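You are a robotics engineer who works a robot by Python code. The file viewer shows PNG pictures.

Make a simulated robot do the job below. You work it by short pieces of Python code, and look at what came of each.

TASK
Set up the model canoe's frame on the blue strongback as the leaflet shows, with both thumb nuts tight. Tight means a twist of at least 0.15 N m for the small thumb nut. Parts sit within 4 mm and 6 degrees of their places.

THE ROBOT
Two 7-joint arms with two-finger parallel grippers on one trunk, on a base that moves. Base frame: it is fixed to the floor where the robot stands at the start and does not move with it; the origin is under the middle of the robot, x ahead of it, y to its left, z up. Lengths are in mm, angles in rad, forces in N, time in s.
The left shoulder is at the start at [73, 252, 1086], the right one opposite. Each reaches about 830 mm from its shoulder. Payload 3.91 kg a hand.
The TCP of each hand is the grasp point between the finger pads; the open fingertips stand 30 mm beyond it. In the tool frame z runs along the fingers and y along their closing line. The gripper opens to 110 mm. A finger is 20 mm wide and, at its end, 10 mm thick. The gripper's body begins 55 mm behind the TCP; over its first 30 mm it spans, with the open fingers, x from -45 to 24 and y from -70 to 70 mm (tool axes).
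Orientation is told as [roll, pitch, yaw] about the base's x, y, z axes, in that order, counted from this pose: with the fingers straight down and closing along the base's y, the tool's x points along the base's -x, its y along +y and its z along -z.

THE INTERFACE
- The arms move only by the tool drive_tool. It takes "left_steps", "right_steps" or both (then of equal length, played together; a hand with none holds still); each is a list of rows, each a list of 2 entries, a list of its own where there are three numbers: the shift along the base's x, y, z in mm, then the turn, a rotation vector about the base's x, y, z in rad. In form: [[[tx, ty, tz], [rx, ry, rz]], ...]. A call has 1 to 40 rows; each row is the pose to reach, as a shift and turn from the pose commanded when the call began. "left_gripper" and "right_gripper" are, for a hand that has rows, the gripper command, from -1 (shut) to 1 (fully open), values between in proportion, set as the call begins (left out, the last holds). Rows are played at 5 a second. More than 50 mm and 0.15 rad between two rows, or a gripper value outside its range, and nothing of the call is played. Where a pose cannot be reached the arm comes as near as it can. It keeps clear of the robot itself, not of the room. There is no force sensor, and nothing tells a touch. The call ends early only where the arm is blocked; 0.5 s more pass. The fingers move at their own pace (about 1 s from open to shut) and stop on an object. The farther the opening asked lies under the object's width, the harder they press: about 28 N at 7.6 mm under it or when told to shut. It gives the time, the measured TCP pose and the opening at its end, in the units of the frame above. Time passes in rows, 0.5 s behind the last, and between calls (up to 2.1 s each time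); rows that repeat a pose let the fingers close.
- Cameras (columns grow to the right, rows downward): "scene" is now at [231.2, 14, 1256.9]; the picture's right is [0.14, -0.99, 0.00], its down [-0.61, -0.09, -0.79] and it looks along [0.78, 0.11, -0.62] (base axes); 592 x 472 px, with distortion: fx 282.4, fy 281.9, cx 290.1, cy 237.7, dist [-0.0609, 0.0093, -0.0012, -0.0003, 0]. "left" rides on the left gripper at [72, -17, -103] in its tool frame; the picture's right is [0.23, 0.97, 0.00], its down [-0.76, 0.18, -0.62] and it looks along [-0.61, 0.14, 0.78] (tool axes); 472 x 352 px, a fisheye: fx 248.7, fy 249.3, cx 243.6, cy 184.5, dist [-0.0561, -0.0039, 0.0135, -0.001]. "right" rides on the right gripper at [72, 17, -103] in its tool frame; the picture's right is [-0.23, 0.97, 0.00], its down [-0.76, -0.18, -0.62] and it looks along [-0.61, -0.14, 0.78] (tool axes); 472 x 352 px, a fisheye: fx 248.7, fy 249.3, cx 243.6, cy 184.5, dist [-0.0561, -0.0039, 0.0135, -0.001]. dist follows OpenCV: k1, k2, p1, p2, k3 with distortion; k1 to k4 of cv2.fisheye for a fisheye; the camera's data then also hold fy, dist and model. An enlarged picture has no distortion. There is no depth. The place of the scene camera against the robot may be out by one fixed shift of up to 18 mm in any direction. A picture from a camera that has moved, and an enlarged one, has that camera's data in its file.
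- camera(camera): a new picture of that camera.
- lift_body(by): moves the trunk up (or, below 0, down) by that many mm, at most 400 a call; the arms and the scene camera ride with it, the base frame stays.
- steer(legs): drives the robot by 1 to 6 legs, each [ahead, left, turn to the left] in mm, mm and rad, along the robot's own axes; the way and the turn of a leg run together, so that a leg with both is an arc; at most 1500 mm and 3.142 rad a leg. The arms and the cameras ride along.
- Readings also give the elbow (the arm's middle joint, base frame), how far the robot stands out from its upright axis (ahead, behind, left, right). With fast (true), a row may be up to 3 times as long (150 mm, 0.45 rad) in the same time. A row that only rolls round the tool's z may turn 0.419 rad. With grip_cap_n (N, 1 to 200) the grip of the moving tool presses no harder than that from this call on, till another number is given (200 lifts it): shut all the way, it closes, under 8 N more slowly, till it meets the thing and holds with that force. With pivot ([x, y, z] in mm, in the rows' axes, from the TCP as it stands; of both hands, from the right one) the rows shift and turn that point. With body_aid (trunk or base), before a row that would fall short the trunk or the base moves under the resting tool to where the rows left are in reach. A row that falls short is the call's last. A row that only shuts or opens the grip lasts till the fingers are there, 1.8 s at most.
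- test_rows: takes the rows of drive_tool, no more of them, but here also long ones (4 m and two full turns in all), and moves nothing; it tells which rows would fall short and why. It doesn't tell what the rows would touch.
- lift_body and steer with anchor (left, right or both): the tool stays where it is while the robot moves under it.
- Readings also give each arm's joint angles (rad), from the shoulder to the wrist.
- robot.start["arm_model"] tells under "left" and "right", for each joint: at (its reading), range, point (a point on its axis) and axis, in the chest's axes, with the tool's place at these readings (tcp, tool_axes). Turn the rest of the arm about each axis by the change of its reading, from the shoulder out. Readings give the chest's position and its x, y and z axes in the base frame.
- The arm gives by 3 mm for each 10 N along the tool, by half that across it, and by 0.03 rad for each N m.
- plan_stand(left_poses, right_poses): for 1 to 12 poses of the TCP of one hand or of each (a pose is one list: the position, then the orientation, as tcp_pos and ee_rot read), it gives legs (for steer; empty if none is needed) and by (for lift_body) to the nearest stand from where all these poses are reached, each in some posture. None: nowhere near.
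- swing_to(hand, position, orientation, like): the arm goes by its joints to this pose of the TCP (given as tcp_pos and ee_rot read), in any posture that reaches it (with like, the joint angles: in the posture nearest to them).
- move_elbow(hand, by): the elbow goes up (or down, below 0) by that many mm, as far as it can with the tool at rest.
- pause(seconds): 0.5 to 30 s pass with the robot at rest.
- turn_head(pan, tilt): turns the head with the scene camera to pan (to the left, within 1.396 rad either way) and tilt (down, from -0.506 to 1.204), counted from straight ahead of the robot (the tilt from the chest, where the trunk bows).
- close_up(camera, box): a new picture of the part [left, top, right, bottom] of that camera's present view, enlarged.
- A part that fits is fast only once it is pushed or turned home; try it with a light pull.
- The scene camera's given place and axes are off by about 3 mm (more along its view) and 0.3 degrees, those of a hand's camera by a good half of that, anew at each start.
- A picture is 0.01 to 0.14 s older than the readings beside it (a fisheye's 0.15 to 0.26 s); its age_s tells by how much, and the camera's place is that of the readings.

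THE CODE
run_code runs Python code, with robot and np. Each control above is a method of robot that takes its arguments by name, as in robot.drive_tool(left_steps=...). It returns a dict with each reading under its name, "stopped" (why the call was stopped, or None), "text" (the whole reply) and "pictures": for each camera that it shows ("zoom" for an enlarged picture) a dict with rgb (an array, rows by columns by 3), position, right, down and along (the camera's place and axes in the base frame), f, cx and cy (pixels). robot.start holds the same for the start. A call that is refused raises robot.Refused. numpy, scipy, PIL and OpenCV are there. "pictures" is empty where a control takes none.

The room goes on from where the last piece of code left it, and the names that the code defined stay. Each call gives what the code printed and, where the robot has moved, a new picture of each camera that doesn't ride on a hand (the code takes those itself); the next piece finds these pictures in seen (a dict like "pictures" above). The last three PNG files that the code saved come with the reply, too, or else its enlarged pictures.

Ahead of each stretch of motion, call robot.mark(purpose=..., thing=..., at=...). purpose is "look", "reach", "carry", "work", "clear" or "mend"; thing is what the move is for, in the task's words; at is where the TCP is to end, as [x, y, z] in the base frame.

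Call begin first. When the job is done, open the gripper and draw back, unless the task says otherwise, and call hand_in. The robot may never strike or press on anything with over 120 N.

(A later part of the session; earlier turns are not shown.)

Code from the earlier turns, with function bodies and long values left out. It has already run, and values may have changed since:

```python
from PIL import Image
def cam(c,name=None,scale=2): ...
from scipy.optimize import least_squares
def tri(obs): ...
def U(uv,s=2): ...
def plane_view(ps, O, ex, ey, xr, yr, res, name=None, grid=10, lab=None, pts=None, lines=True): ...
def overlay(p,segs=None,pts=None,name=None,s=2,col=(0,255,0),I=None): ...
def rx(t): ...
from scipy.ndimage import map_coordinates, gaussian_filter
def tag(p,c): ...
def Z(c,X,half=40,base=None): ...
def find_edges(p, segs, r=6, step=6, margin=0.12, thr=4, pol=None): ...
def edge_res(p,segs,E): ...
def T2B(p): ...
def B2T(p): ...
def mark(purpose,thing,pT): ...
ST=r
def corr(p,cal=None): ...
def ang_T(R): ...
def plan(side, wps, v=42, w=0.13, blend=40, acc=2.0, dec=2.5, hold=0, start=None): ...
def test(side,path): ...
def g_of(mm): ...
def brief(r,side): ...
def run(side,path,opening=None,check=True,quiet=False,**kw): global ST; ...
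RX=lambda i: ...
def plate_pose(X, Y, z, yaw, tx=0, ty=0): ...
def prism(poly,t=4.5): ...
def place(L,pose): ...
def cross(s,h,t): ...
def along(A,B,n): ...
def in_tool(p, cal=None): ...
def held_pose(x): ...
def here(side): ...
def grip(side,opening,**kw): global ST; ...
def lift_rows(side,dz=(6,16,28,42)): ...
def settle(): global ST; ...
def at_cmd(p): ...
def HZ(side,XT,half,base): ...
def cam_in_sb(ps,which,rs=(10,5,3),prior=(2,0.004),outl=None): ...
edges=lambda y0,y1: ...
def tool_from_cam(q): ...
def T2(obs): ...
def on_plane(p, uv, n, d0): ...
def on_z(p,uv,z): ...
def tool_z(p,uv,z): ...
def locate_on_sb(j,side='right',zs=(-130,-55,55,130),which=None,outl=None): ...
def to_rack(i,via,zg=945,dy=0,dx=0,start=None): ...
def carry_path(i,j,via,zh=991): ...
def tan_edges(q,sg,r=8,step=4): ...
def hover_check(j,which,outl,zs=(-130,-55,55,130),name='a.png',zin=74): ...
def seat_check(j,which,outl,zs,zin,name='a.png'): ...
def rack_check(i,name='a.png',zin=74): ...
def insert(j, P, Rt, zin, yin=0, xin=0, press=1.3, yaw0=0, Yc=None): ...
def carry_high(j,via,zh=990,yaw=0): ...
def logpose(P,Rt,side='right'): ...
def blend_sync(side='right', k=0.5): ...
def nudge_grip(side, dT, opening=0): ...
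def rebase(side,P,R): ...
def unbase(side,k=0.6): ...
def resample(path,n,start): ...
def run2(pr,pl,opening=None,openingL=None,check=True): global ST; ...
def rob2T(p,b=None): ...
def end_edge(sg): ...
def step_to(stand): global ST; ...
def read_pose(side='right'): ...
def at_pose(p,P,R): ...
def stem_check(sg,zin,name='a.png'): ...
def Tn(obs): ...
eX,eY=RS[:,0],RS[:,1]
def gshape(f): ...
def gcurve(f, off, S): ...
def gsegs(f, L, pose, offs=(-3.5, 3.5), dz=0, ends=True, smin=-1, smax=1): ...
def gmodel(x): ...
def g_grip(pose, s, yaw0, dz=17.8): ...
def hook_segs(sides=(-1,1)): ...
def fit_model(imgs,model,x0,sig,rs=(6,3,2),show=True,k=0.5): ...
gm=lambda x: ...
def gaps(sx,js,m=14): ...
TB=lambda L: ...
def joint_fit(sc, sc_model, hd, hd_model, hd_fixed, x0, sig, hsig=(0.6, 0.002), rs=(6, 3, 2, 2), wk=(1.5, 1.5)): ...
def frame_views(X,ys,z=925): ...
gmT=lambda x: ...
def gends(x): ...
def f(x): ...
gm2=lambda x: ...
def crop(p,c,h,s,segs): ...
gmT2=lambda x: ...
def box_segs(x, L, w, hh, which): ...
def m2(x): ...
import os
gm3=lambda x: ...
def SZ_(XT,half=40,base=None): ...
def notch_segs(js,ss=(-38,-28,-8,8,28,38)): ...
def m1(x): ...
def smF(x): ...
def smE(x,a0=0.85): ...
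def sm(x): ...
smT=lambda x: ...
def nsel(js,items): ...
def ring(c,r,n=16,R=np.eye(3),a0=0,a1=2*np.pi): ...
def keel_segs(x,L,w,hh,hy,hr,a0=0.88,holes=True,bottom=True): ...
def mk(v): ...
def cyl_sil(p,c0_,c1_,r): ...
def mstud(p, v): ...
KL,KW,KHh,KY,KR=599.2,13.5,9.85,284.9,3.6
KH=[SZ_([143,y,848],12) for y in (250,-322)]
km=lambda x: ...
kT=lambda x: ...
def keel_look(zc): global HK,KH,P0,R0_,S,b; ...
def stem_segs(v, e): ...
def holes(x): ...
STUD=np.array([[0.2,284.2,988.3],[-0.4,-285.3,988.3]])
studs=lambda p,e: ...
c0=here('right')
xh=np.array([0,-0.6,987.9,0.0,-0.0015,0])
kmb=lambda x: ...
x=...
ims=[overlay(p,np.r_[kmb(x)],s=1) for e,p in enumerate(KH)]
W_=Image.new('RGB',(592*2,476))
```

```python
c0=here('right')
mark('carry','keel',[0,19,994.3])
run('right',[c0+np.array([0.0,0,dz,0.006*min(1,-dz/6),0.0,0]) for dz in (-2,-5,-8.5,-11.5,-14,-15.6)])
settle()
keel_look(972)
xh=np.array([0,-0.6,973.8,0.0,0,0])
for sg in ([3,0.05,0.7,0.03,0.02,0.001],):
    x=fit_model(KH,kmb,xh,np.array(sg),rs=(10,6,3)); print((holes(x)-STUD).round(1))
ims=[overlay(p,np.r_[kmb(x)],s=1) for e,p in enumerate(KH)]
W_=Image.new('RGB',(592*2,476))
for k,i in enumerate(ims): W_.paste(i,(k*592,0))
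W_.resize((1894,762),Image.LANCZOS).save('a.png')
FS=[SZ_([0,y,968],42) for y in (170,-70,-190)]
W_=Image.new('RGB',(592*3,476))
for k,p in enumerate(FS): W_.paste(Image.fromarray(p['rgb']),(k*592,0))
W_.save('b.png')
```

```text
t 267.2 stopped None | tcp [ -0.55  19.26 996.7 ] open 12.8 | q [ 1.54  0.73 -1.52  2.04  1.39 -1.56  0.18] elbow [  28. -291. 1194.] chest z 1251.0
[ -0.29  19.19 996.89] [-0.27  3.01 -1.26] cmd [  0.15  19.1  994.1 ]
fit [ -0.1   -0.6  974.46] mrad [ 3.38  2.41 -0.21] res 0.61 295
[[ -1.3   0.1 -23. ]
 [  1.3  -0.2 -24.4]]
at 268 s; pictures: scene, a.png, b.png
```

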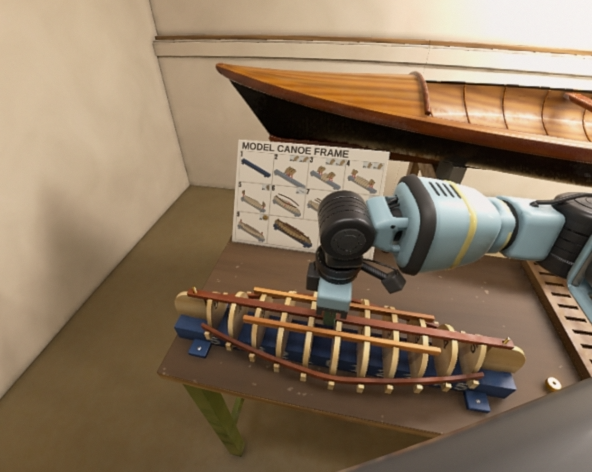

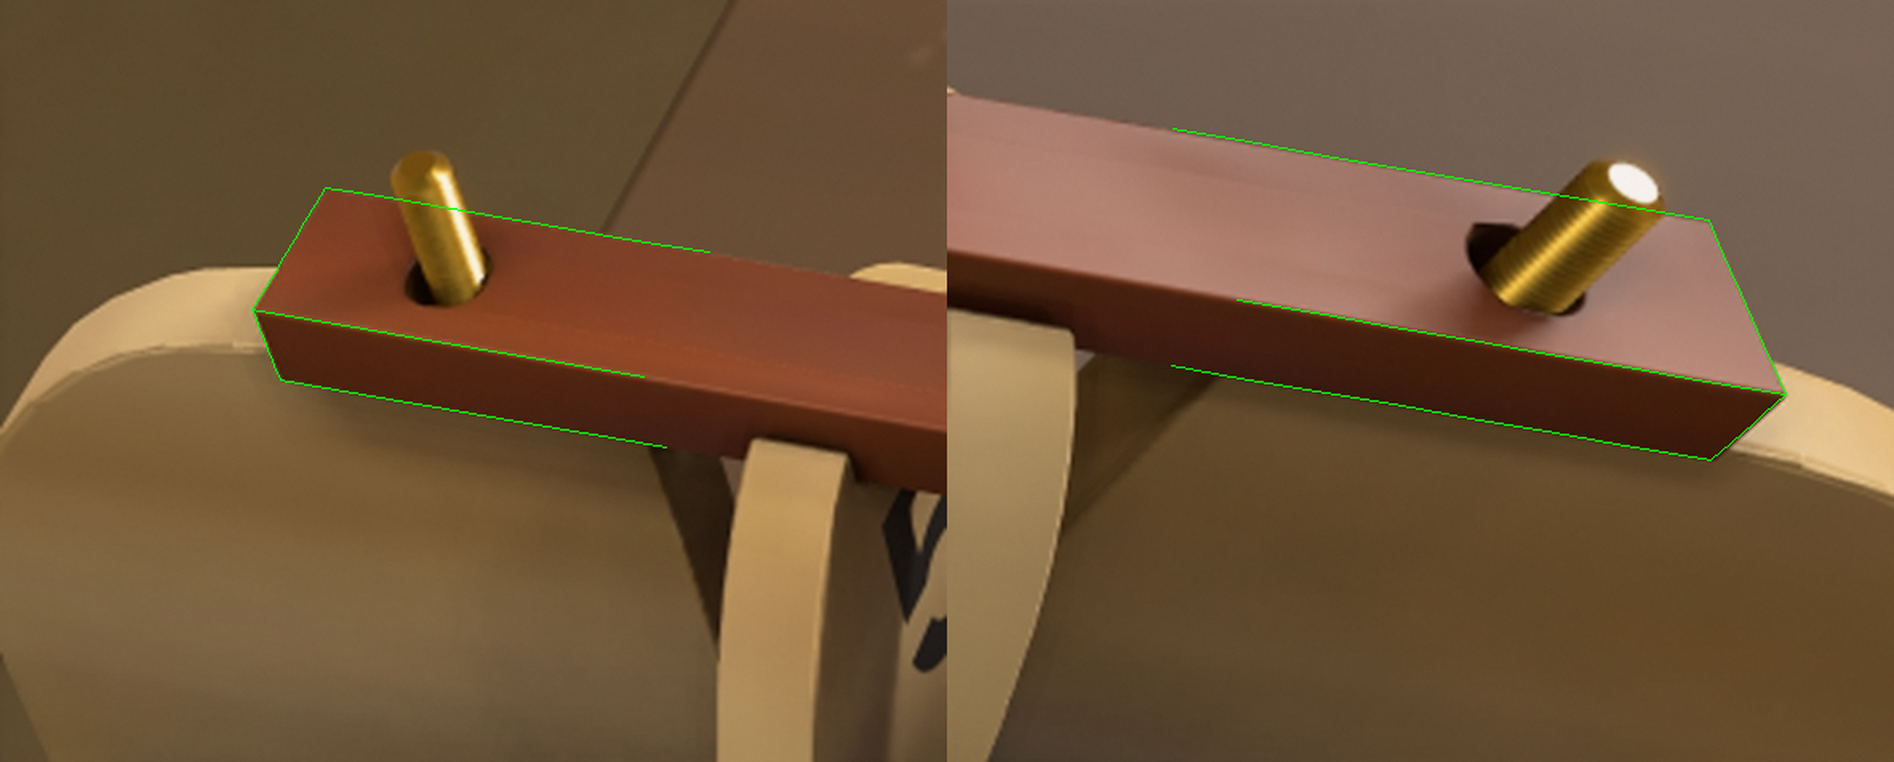

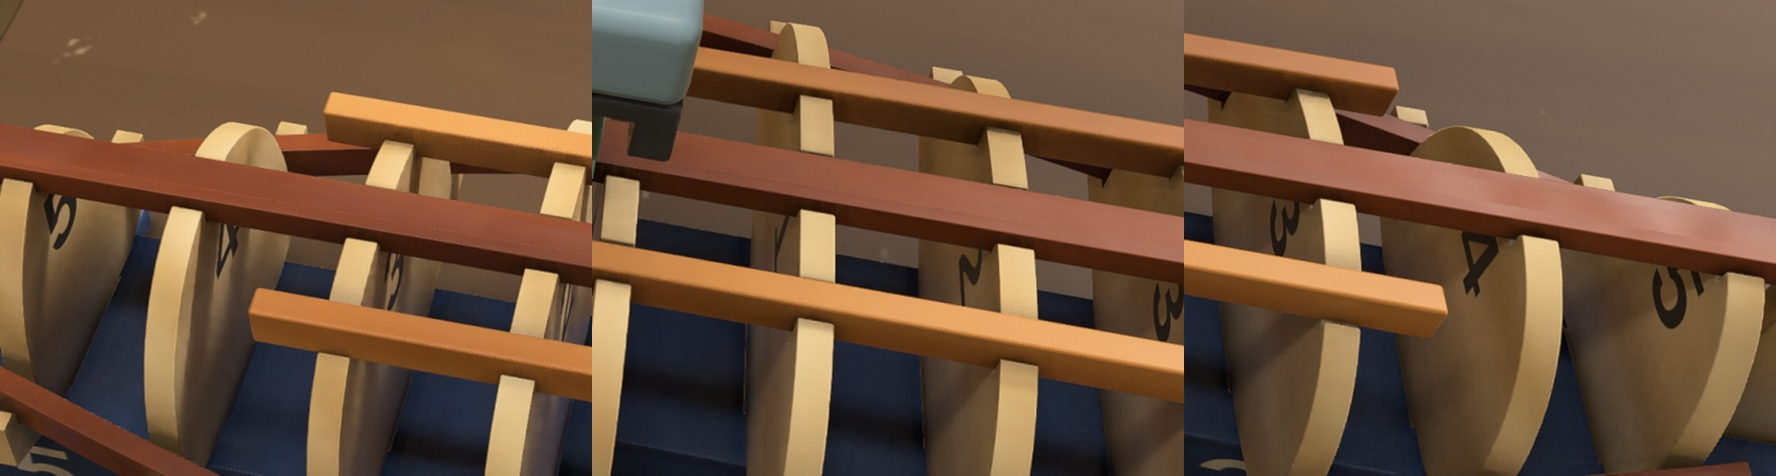

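```python
NN=SZ_([5,-445,847],12); NF=SZ_([346,-125,847],10)
def nut_segs(p,v,R=None,vis=None,hole=True):
    # v: X,Y,ztop,phase,radius(corner),height,hole radius
    c=np.array(v[:3],float); a=v[3]+np.arange(13)*np.pi/6
    U_=np.c_[np.cos(a),np.sin(a),0*a]; camT=B2T(p['position'])
    out=[]
    for i in range(12):
        n=(U_[i]+U_[i+1]); facing=n@(camT-c-v[4]*U_[i])>0
        dz=-v[5] if facing else 0
        A,B=c+v[4]*U_[i]+[0,0,dz],c+v[4]*U_[i+1]+[0,0,dz]
        if vis is None or vis(A,B): out.append((A,B))
    out=T2B(np.array(out).reshape(-1,3)).reshape(-1,2,3)
    return np.r_[out,ring(c,v[6],8)] if hole else out
plane_view(NN,T2B([0,0,849.4]),-eY,eX,(420,475),(-20,35),0.08,'t1.png',grid=5,lab=5);
plane_view(NF,T2B([0,0,849.4]),-eY,eX,(98,153),(320,375),0.08,'t2.png',grid=5,lab=5);
A,B=Image.open('t1.png'),Image.open('t2.png'); W_=Image.new('RGB',(A.width*2,A.height)); W_.paste(A,(0,0)); W_.paste(B,(A.width,0)); W_.save('a.png'); os.remove('t1.png'); os.remove('t2.png')
```

```text
at 268 s; pictures: a.png
```

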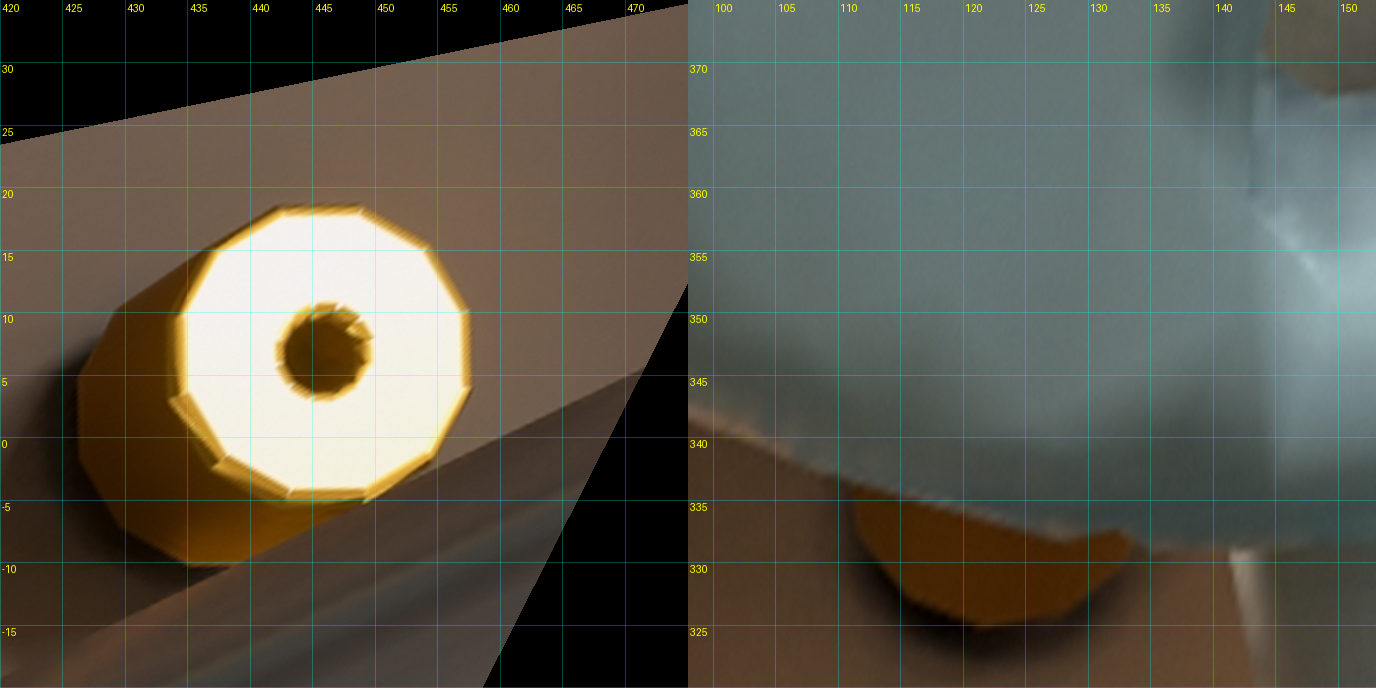

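```python
c0=here('right')
yn=np.pi-0.003
gp=np.array([6.9,-445.5,870.6])
path=plan('right',[[c0[0],c0[1],1050,c0[3]],[*gp[:2],1050,yn],[*gp,yn]],blend=[25,75],dec=4,v=42)
print(len(path),test('right',path)); print(np.round(np.array(path)[:,:4],2))
for yy in (3.6,3.8,3.9,4.0,-1.7,-1.8,-1.9):
    print(yy,test('right',path+plan('right',[[7,-445,1040,yn],[0,-285,1040,yn+0.3],[0,-285,1010,min(yy,3.6) if yy>0 else 3],[0,-285,1010,yy]],start=path[-1],v=50,w=0.15,blend=1)[::3])[:150] if False else '')
print(ST['right_joints'] if 'right_joints' in ST else [k for k in ST.keys()])
```

```text
20 every row is in reach
[[   0.15   19.1  1004.42    1.57]
 [   0.17   17.83 1035.28    1.57]
 [   0.64  -14.78 1050.      1.68]
 [   1.19  -52.53 1050.      1.81]
 [   1.74  -90.29 1050.      1.94]
 [   2.29 -128.04 1050.      2.06]
 [   2.84 -165.79 1050.      2.19]
 [   3.38 -203.54 1050.      2.32]
 [   3.93 -241.29 1050.      2.45]
 [   4.48 -279.04 1050.      2.58]
 [   5.03 -316.8  1050.      2.7 ]
 [   5.58 -354.55 1050.      2.83]
 [   6.13 -392.3  1048.84    2.96]
 [   6.64 -427.9  1031.69    3.08]
 [   6.88 -444.15  994.42    3.13]
 [   6.9  -445.5   953.19    3.14]
 [   6.9  -445.5   917.06    3.14]
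 [   6.9  -445.5   891.25    3.14]
 [   6.9  -445.5   875.76    3.14]
 [   6.9  -445.5   870.6     3.14]]
3.6 
3.8 
3.9 
4.0 
-1.7 
-1.8 
-1.9 
['stopped', 'text', 't', 'left_tcp_pos', 'left_ee_rot', 'left_opening', 'left_joint angles', 'left_elbow', 'right_tcp_pos', 'right_ee_rot', 'right_opening', 'right_joint angles', 'right_elbow', 'trunk travel left (down, up)', 'robot x, y, heading', 'stands out', 'chest position', 'chest axes', 'head pan, tilt', 'pictures']
at 268 s; pictures: scene
```

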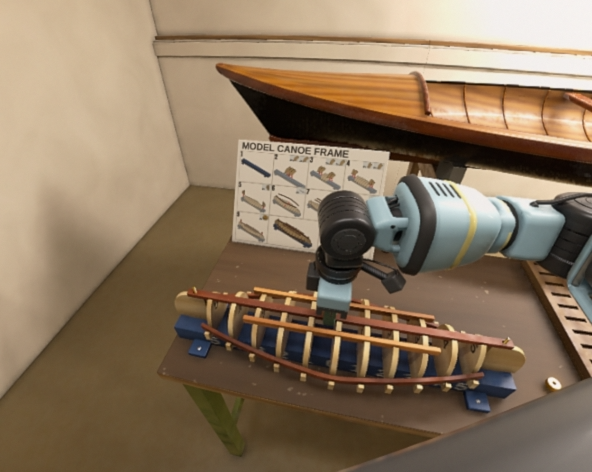

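```python
mark('clear','keel',[c0[0],c0[1],1035])
grip('right',31)
mark('reach','first thumb nut',gp)
run('right',path)
settle()
b=tag(cam('right'),'right'); P0,R0_=read_pose('right'); print(B2T(P0),(np.array(ang_T(R0_))-[np.pi,0,0])*1000)
h=at_pose(Z('right',T2B([7,-446,846]),45,b),P0,R0_)
nv=np.array([6.9,-446,849.4,np.pi/12,12.3,10,3.4])
overlay(corr(h),nut_segs(corr(h),nv),s=2,name='b.png')
S=tag(cam('scene'),'scene')
KH=[SZ_([0,y,975],14) for y in (282,-282)]
x=fit_model(KH,kmb,xh,np.array([3,2,0.7,0.03,0.0002,0.001]),rs=(10,6,3)); print((holes(x)-STUD).round(1)); kfin=x
ims=[overlay(p,np.r_[kmb(x),studs(p,e)],s=1) for e,p in enumerate(KH)]
W_=Image.new('RGB',(592*2,476))
for k,i in enumerate(ims): W_.paste(i,(k*592,0))
W_.resize((1894,762),Image.LANCZOS).save('a.png')
NF=SZ_([346,-125,847],10)
plane_view(NF,T2B([0,0,849.4]),-eY,eX,(98,153),(320,375),0.08,'c.png',grid=5,lab=5);
```

```text
t 268.3 stopped None | tcp [  0.19  19.5  996.1 ] open 30.7 | q [ 1.54  0.73 -1.52  2.04  1.39 -1.56  0.18] elbow [  28. -290. 1194.] chest z 1251.0
t 272.8 stopped None | tcp [   6.36 -445.58  872.5 ] open 30.7 | q [ 1.52  1.85 -2.02  1.9   1.4  -0.92 -2.6 ] elbow [-217. -545. 1254.] chest z 1253.7
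[   6.46 -446.4   871.72] [-0.    3.45 -0.79]
fit [ -0.09  -0.12 974.44] mrad [ 1.83  0.01 -0.24] res 0.61 296
[[ -0.8   0.6 -23.7]
 [  0.8   0.3 -23.7]]
at 273 s; pictures: scene, b.png, a.png, c.png
```

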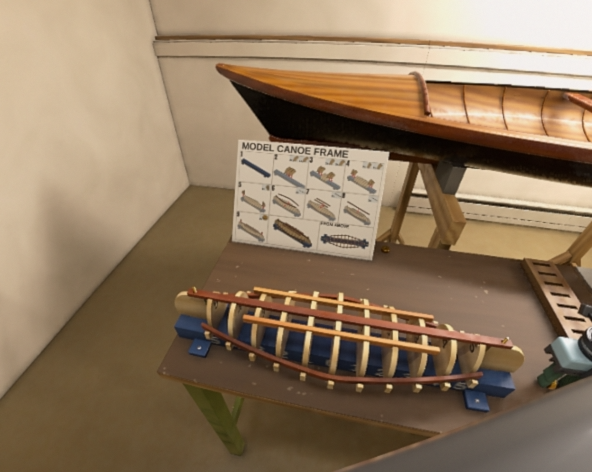

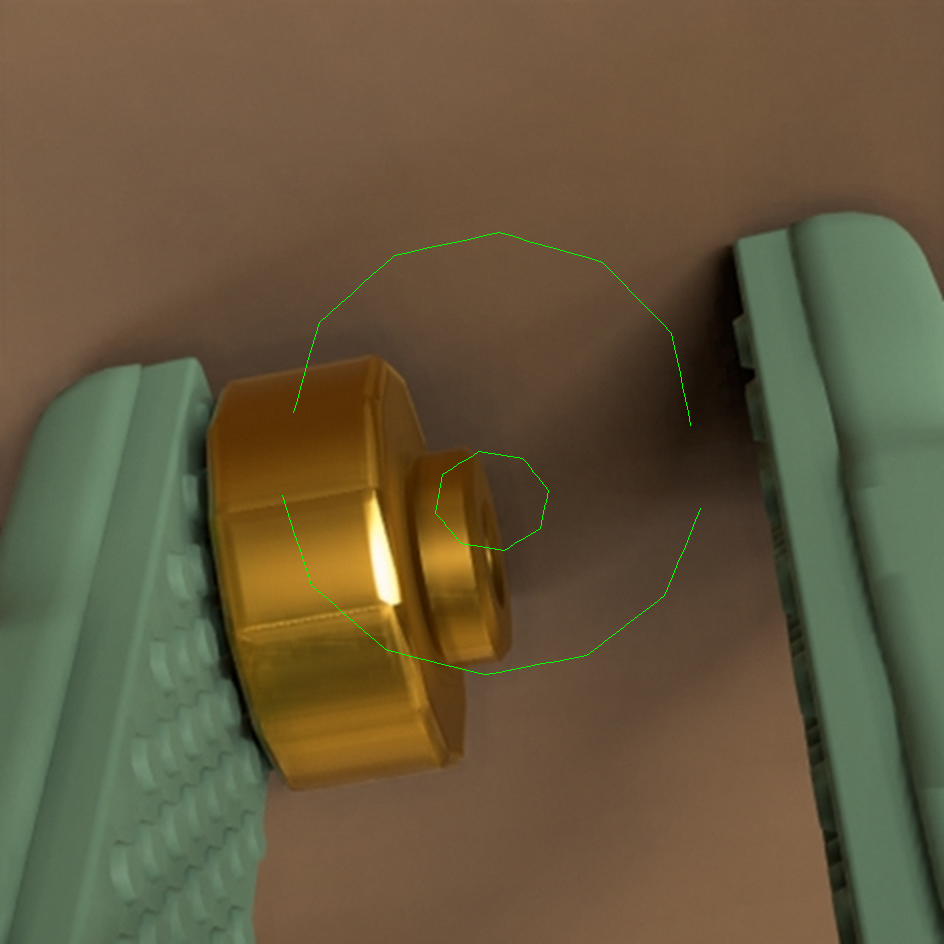

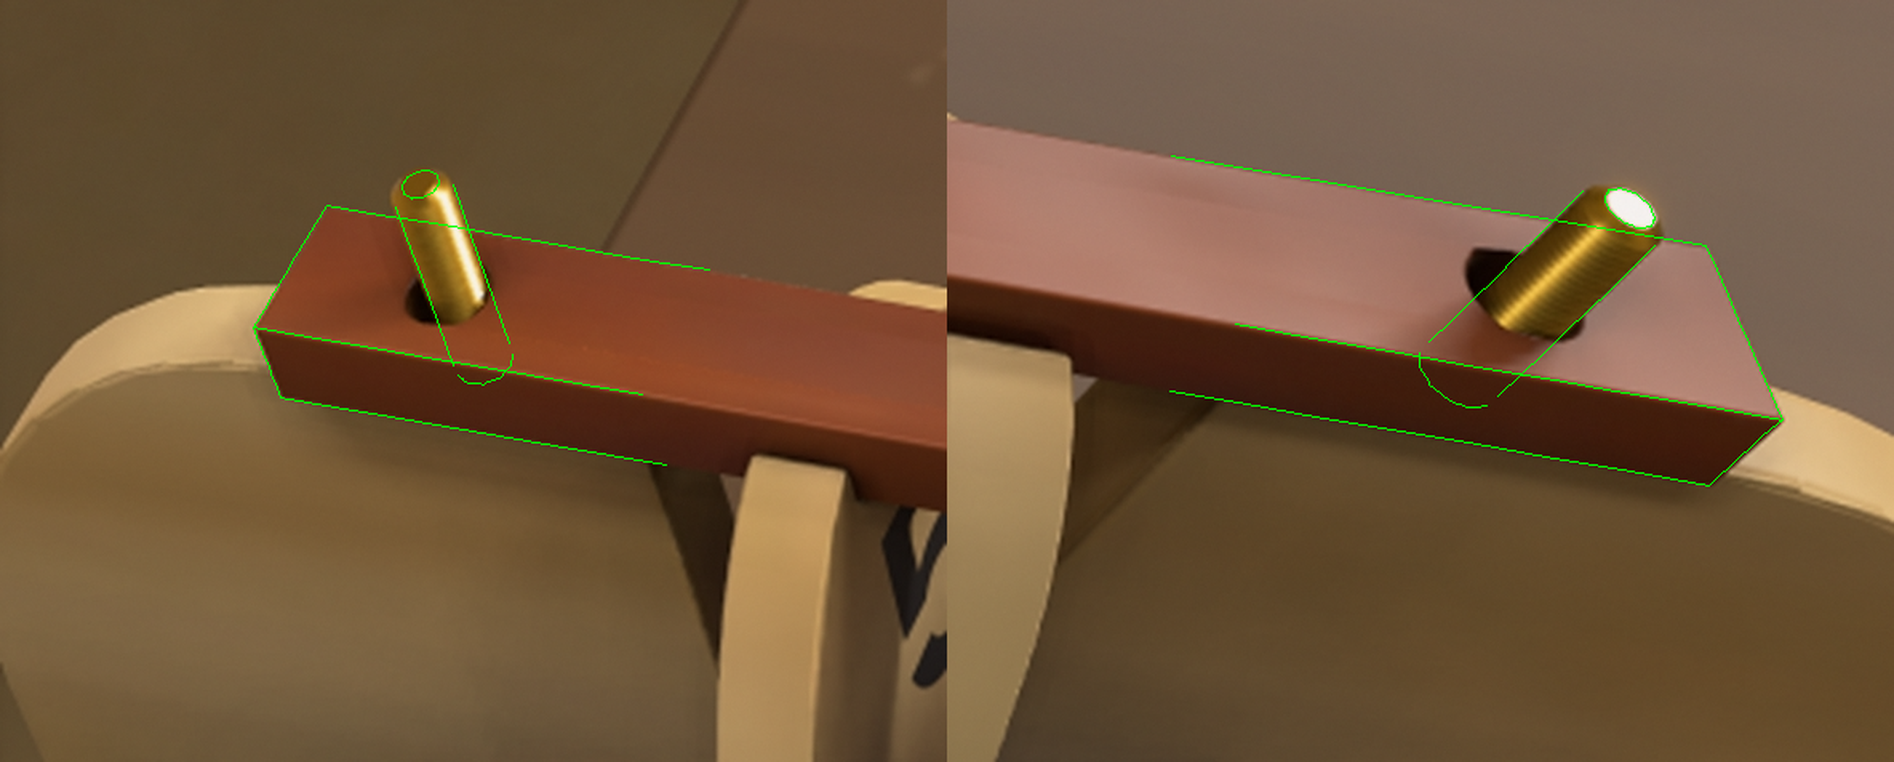

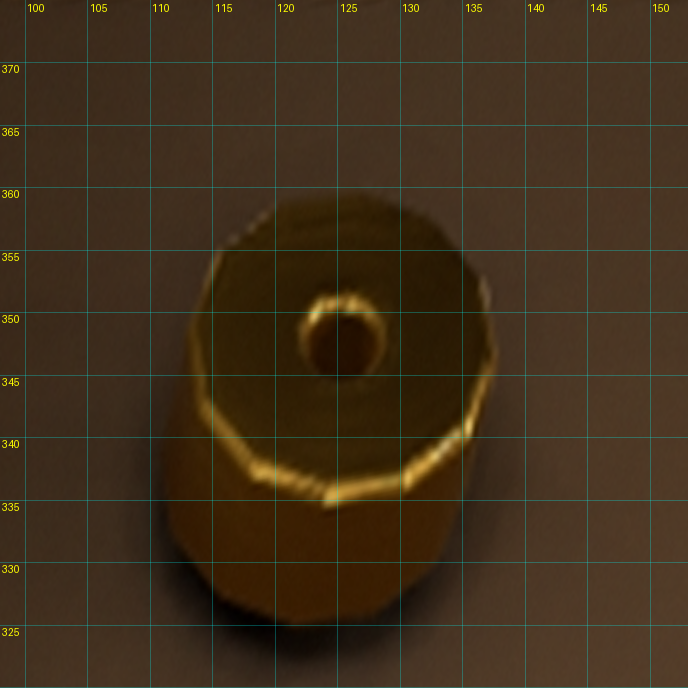

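```python
NN2=SZ_([4,-438,850],14)
def nutw(c,Rn,R=12.3,H=10,rb=5.5,hb=4,rh=3,ph=0):
    # c: centre of the flat top face; local z points from boss to top
    a=ph+np.arange(13)*np.pi/6; U_=np.c_[np.cos(a),np.sin(a),0*a]*R; out=[]
    for i in range(12):
        out+=[(U_[i],U_[i+1]),(U_[i]-[0,0,H],U_[i+1]-[0,0,H]),(U_[i],U_[i]-[0,0,H])]
    out=T2B(np.array(out).reshape(-1,3)@Rn.T+c).reshape(-1,2,3)
    c=np.array(c,float)
    return np.r_[out,ring(c-Rn[:,2]*H,rb,12,Rn),ring(c-Rn[:,2]*(H+hb),rb,12,Rn),ring(c-Rn[:,2]*(H+hb),rh,12,Rn)]
Rn=rx(-np.pi/2)
w=nutw([4,-431.5,851.3],Rn,ph=np.pi/12)
overlay(corr(h),w,s=2,name='b.png'); overlay(NN2,None,s=2,name='a.png'); overlay(NN2,w,s=2,name='c.png')
```

```text
at 273 s; pictures: b.png, a.png, c.png
```

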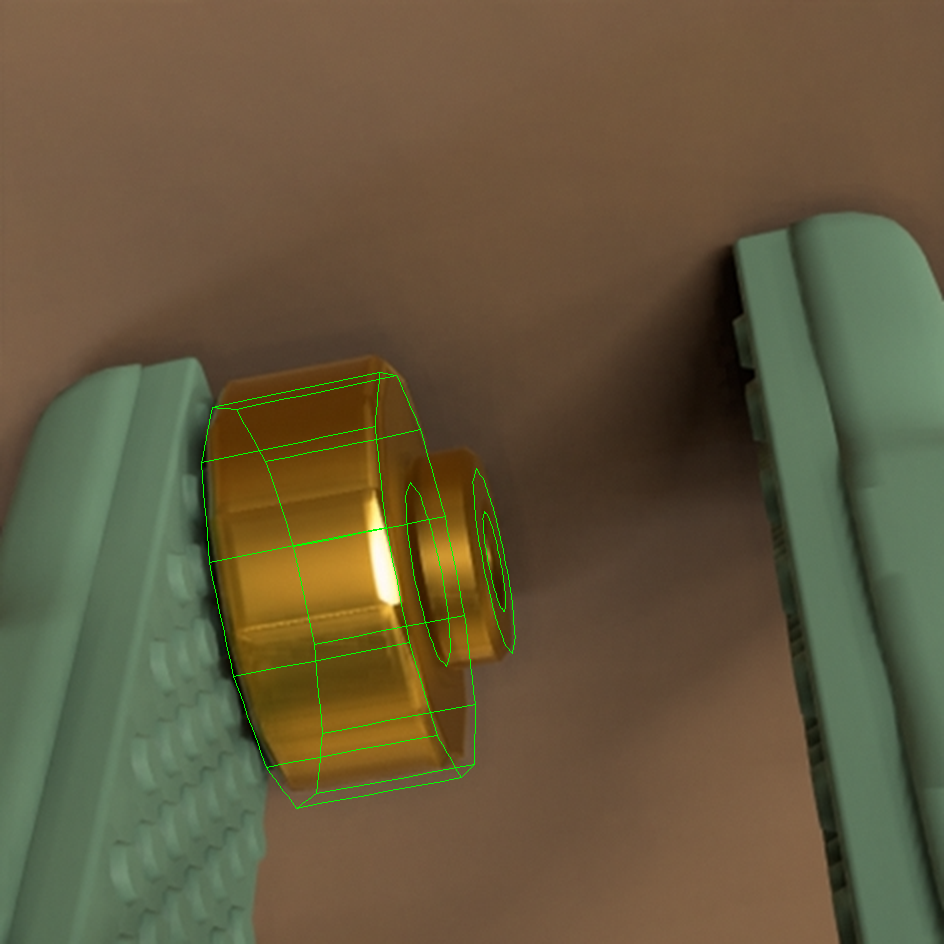

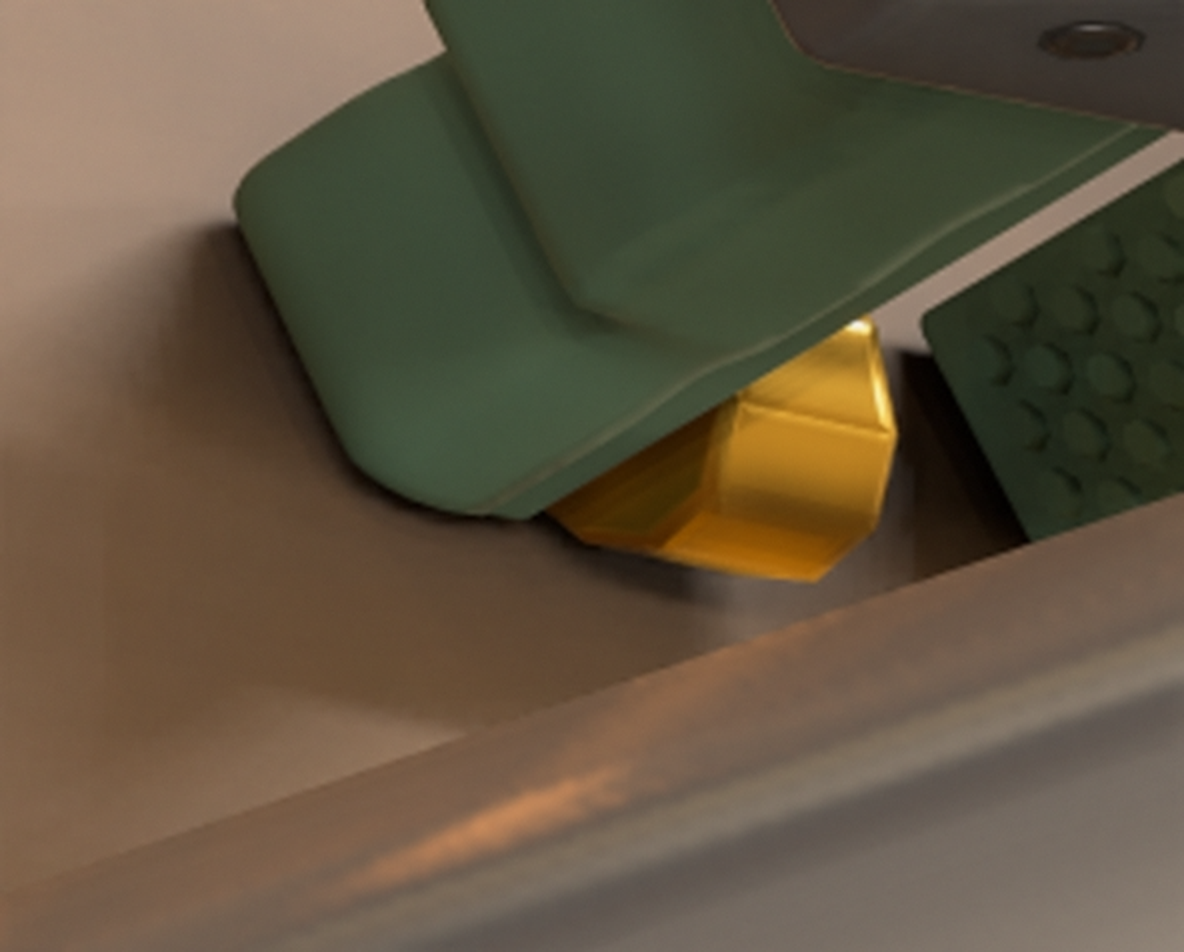

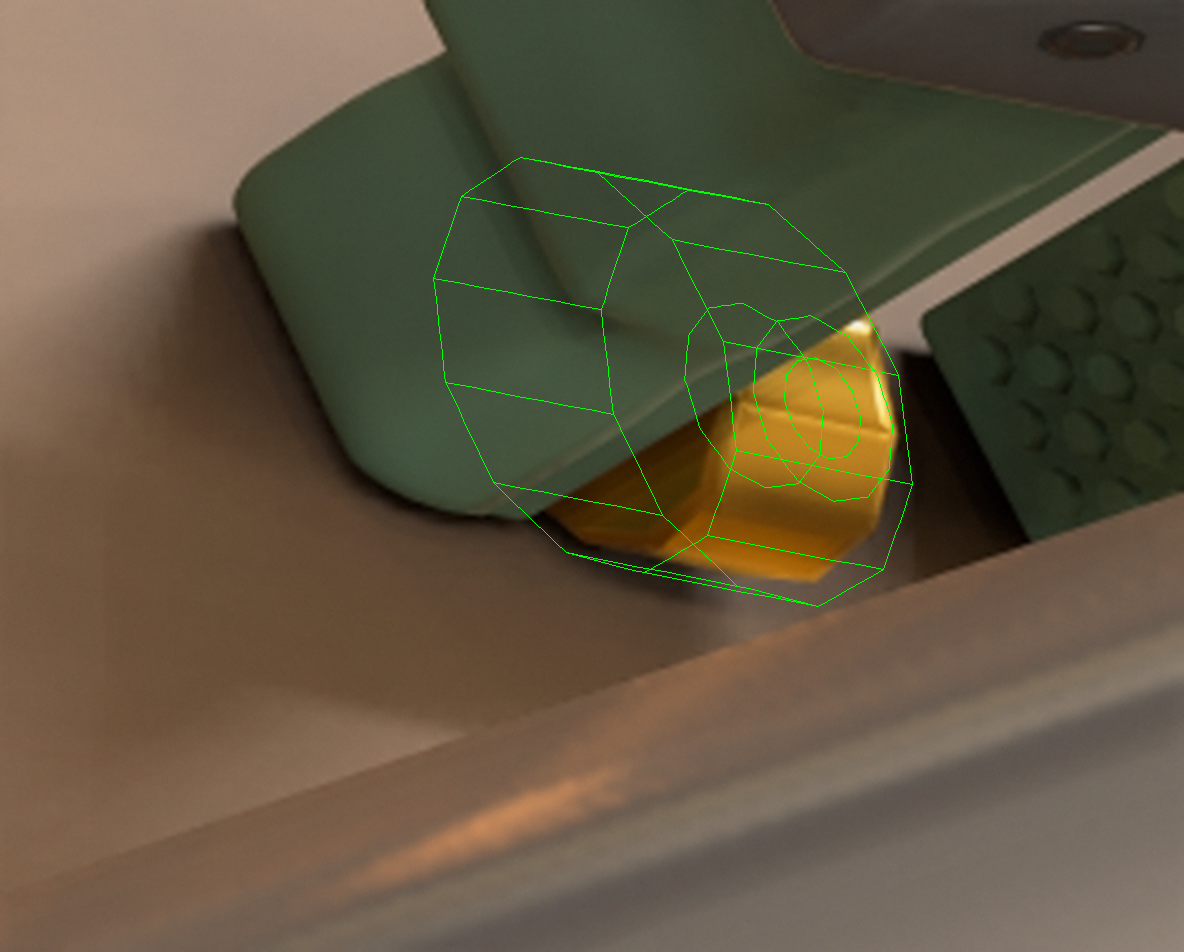

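```python
c0=here('right')
rows=[(0.5,2),(0.8,8),(0.8,14),(0.3,17.5),(-1.5,18.3),(-4,19),(-6.5,19.8),(-9,20.6),(-11,21.3),(-12.5,22)]
mark('mend','first thumb nut',c0[:3]+[-1,-12.5,22])
run('right',[c0+np.array([-min(1,dz/14),dy,dz,0,0,0]) for dy,dz in rows])
settle()
b=tag(cam('right'),'right'); P0,R0_=read_pose('right'); print(B2T(P0),(np.array(ang_T(R0_))-[np.pi,0,0])*1000)
h=at_pose(Z('right',T2B([5,-452,848]),45,b),P0,R0_)
overlay(corr(h),None,s=2,name='b.png')
S=tag(cam('scene'),'scene'); NN2=SZ_([4,-452,850],14); overlay(NN2,None,s=2,name='a.png')
```

```text
t 275.4 stopped None | tcp [   5.92 -458.26  893.2 ] open 30.7 | q [ 1.51  1.9  -1.95  1.91  1.44 -0.98 -2.66] elbow [-234. -549. 1257.] chest z 1253.7
[   5.87 -458.46  893.82] [-6282.9      3.63    -0.05]
at 276 s; pictures: scene, b.png, a.png
```

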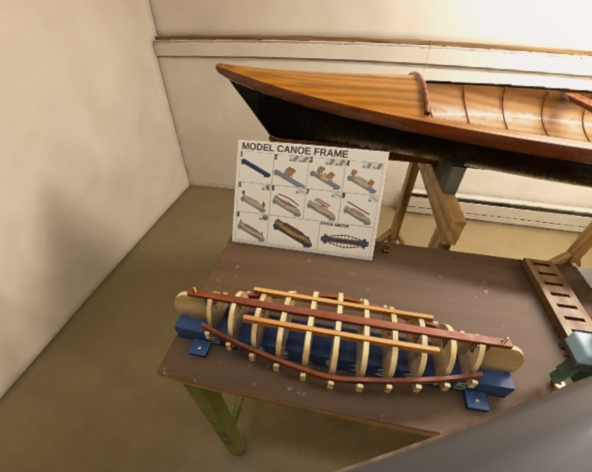

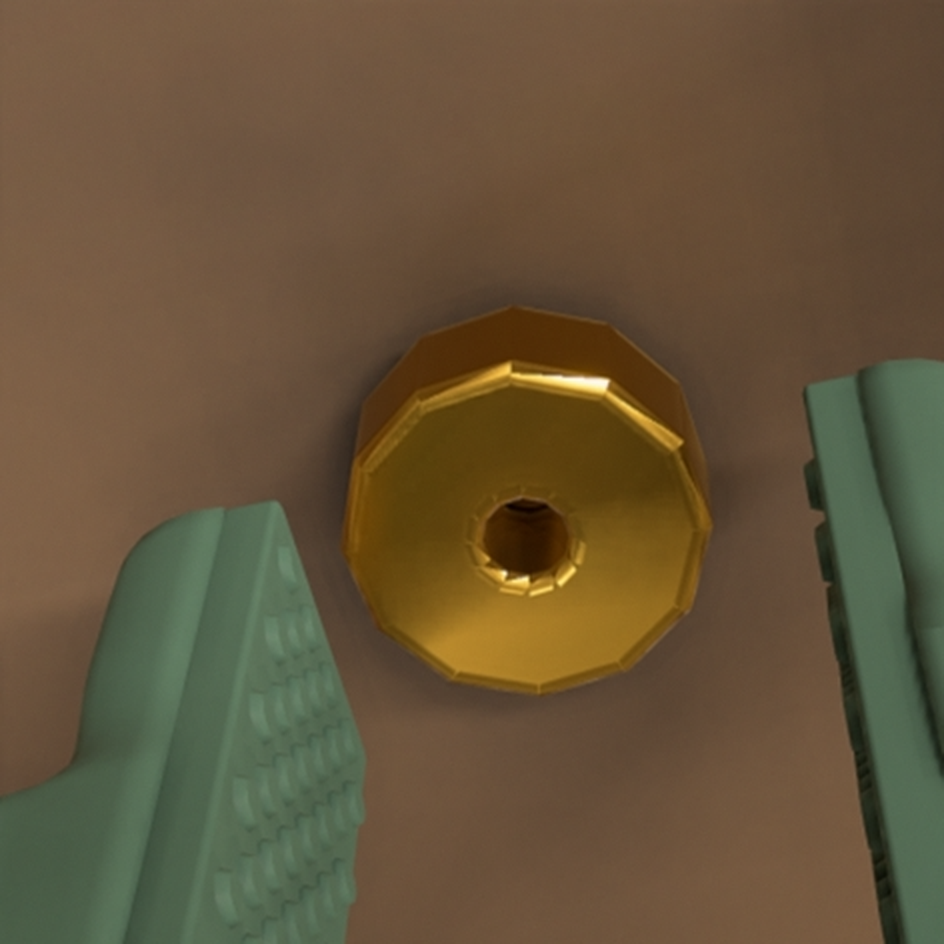

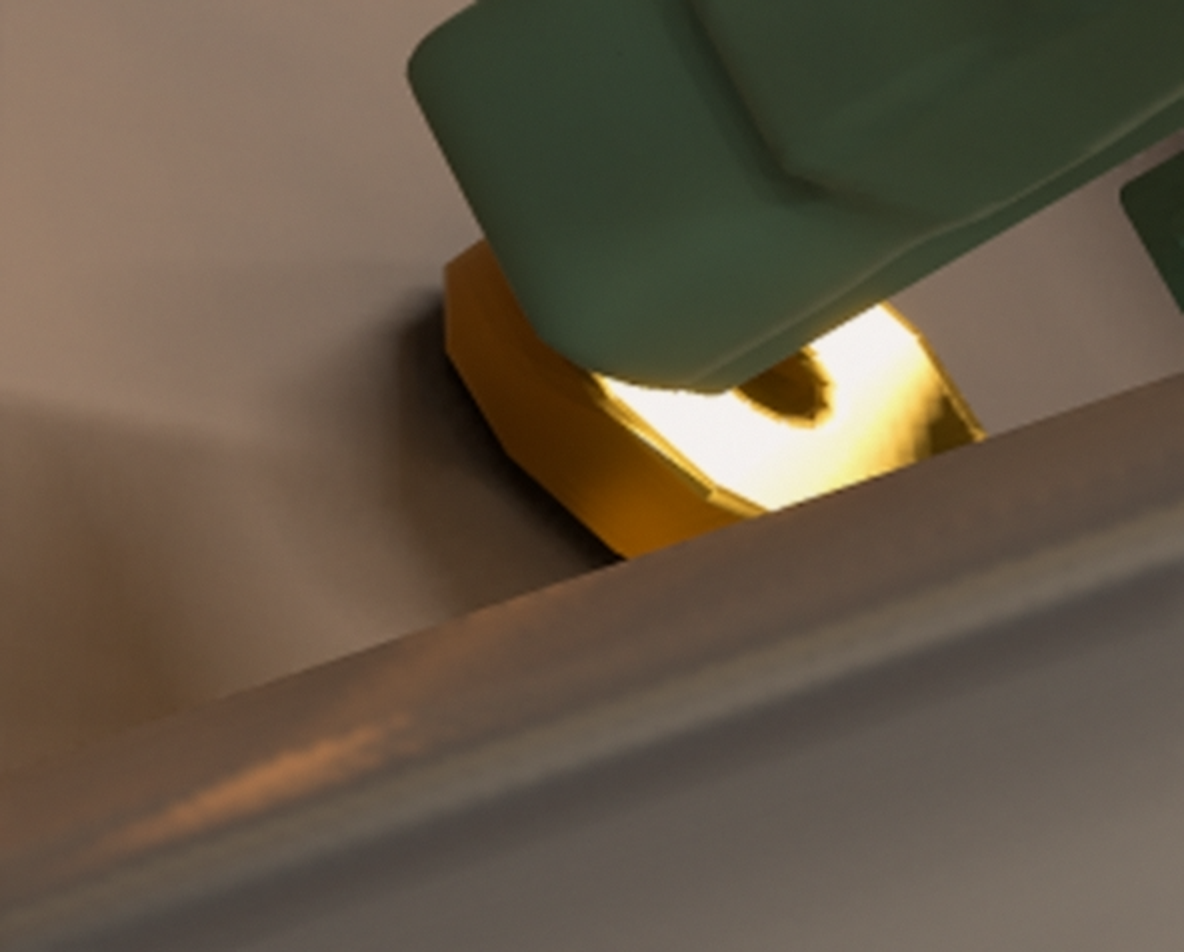

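```python
hp=corr(h)
c_h=B2T(on_z(hp,U([527,540]),853.4)) if True else None
print(c_h)
def both(v): return None
def fit_multi(pairs,x0,sig,rs=(10,5,3),k=0.7):
    x=np.array(x0,float); x0=x.copy(); sig=np.array(sig,float)
    for p,m in pairs:
        if 'g' not in p: p['g']=gaussian_filter(p['rgb'].astype(np.float32),(0.6,0.6,0))
    for r in rs:
        Es=[find_edges(p,m(x),r=r,step=5,margin=0.2) for p,m in pairs]
        s=least_squares(lambda x:np.concatenate([(x-x0)/sig*3]+[edge_res(p,m(x),E)/k for (p,m),E in zip(pairs,Es)]),x,loss='soft_l1',x_scale=sig); x=s.x
    return x
c_h=np.ravel(c_h)
v0=np.array([c_h[0],c_h[1],853.4,np.pi/12,12.1,9.6,2.8])
v=fit_multi([(hp,lambda v:nut_segs(hp,v,hole=False))],v0,[3,3,0.05,0.2,0.5,1,0.1],rs=(14,8,4)); print(v,np.degrees(v[3]))
nv=v
overlay(hp,nut_segs(hp,v),s=2,name='b.png'); overlay(NN2,nut_segs(NN2,v),s=2,name='a.png')
print(B2T(tri([hp,NN2],[U([527,540]),U([778,378])])[0]) if False else '')
```

```text
[[-743.67 -528.67  853.4 ]]
[-743.67 -528.67  853.4     0.26   12.1     9.6     2.8 ] 14.999999999999998

at 276 s; pictures: b.png, a.png
```

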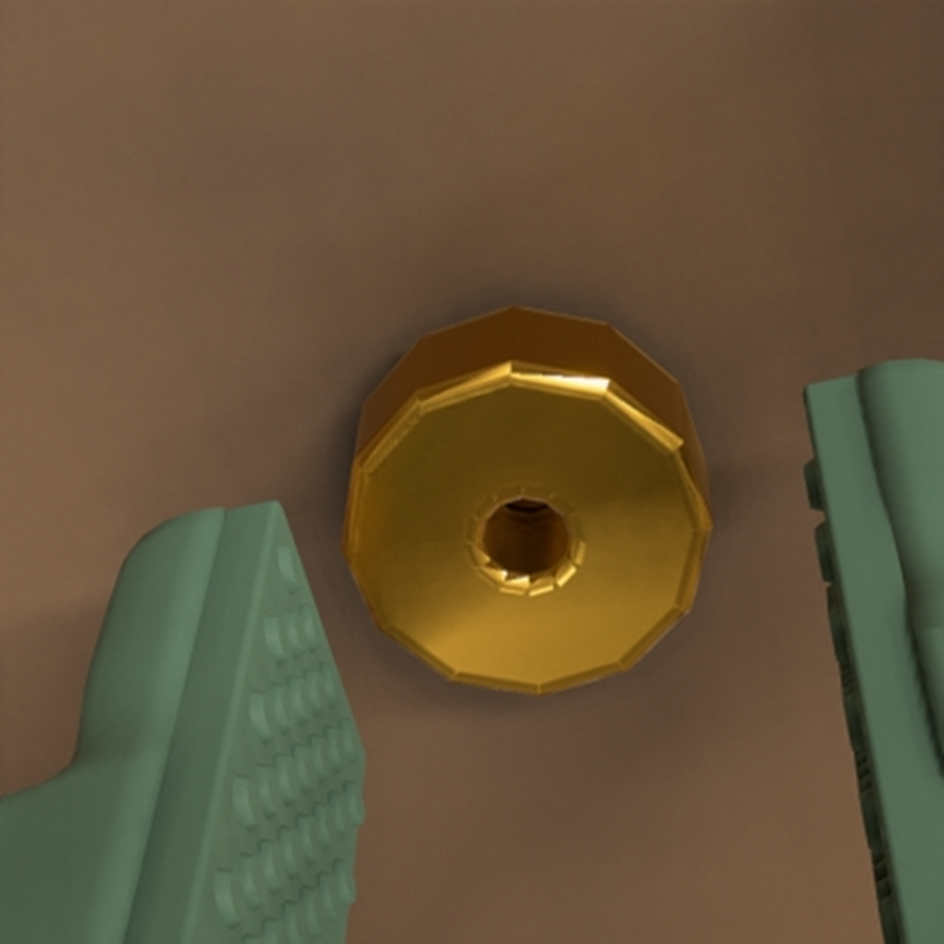

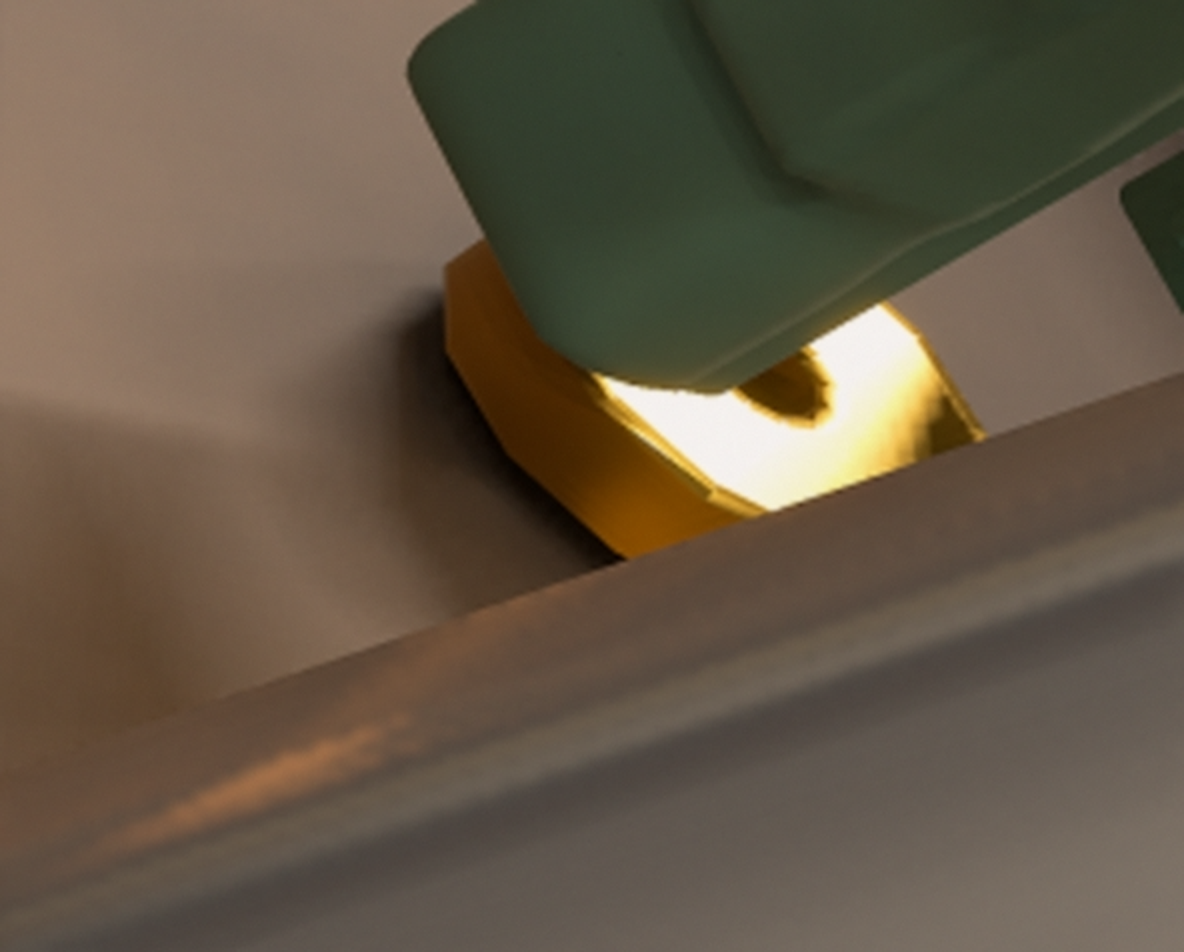

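```python
X_,res_=tri([(hp,U([527,540])),(NN2,U([780,380]))]); print(B2T(X_),res_)
c_h=np.ravel(on_z(hp,U([527,540]),853.4)); print(c_h)
v0=np.array([c_h[0],c_h[1],853.4,np.pi/12,12.1,9.6,2.8])
v=fit_multi([(hp,lambda v:nut_segs(hp,v,hole=False))],v0,[3,3,0.05,0.2,0.5,1,0.1],rs=(14,8,4)); print(v,np.degrees(v[3]))
nv=v
overlay(hp,nut_segs(hp,v),s=2,name='b.png'); overlay(NN2,nut_segs(NN2,v),s=2,name='a.png')
```

```text
[   4.21 -454.92  853.83] [0.1085276812981247, 0.10852768129829356]
[  25.89 -443.26  853.4 ]
[  23.8  -443.54  853.4    -0.03   12.13    9.6     2.8 ] -1.9829387791101252
at 276 s; pictures: b.png, a.png
```

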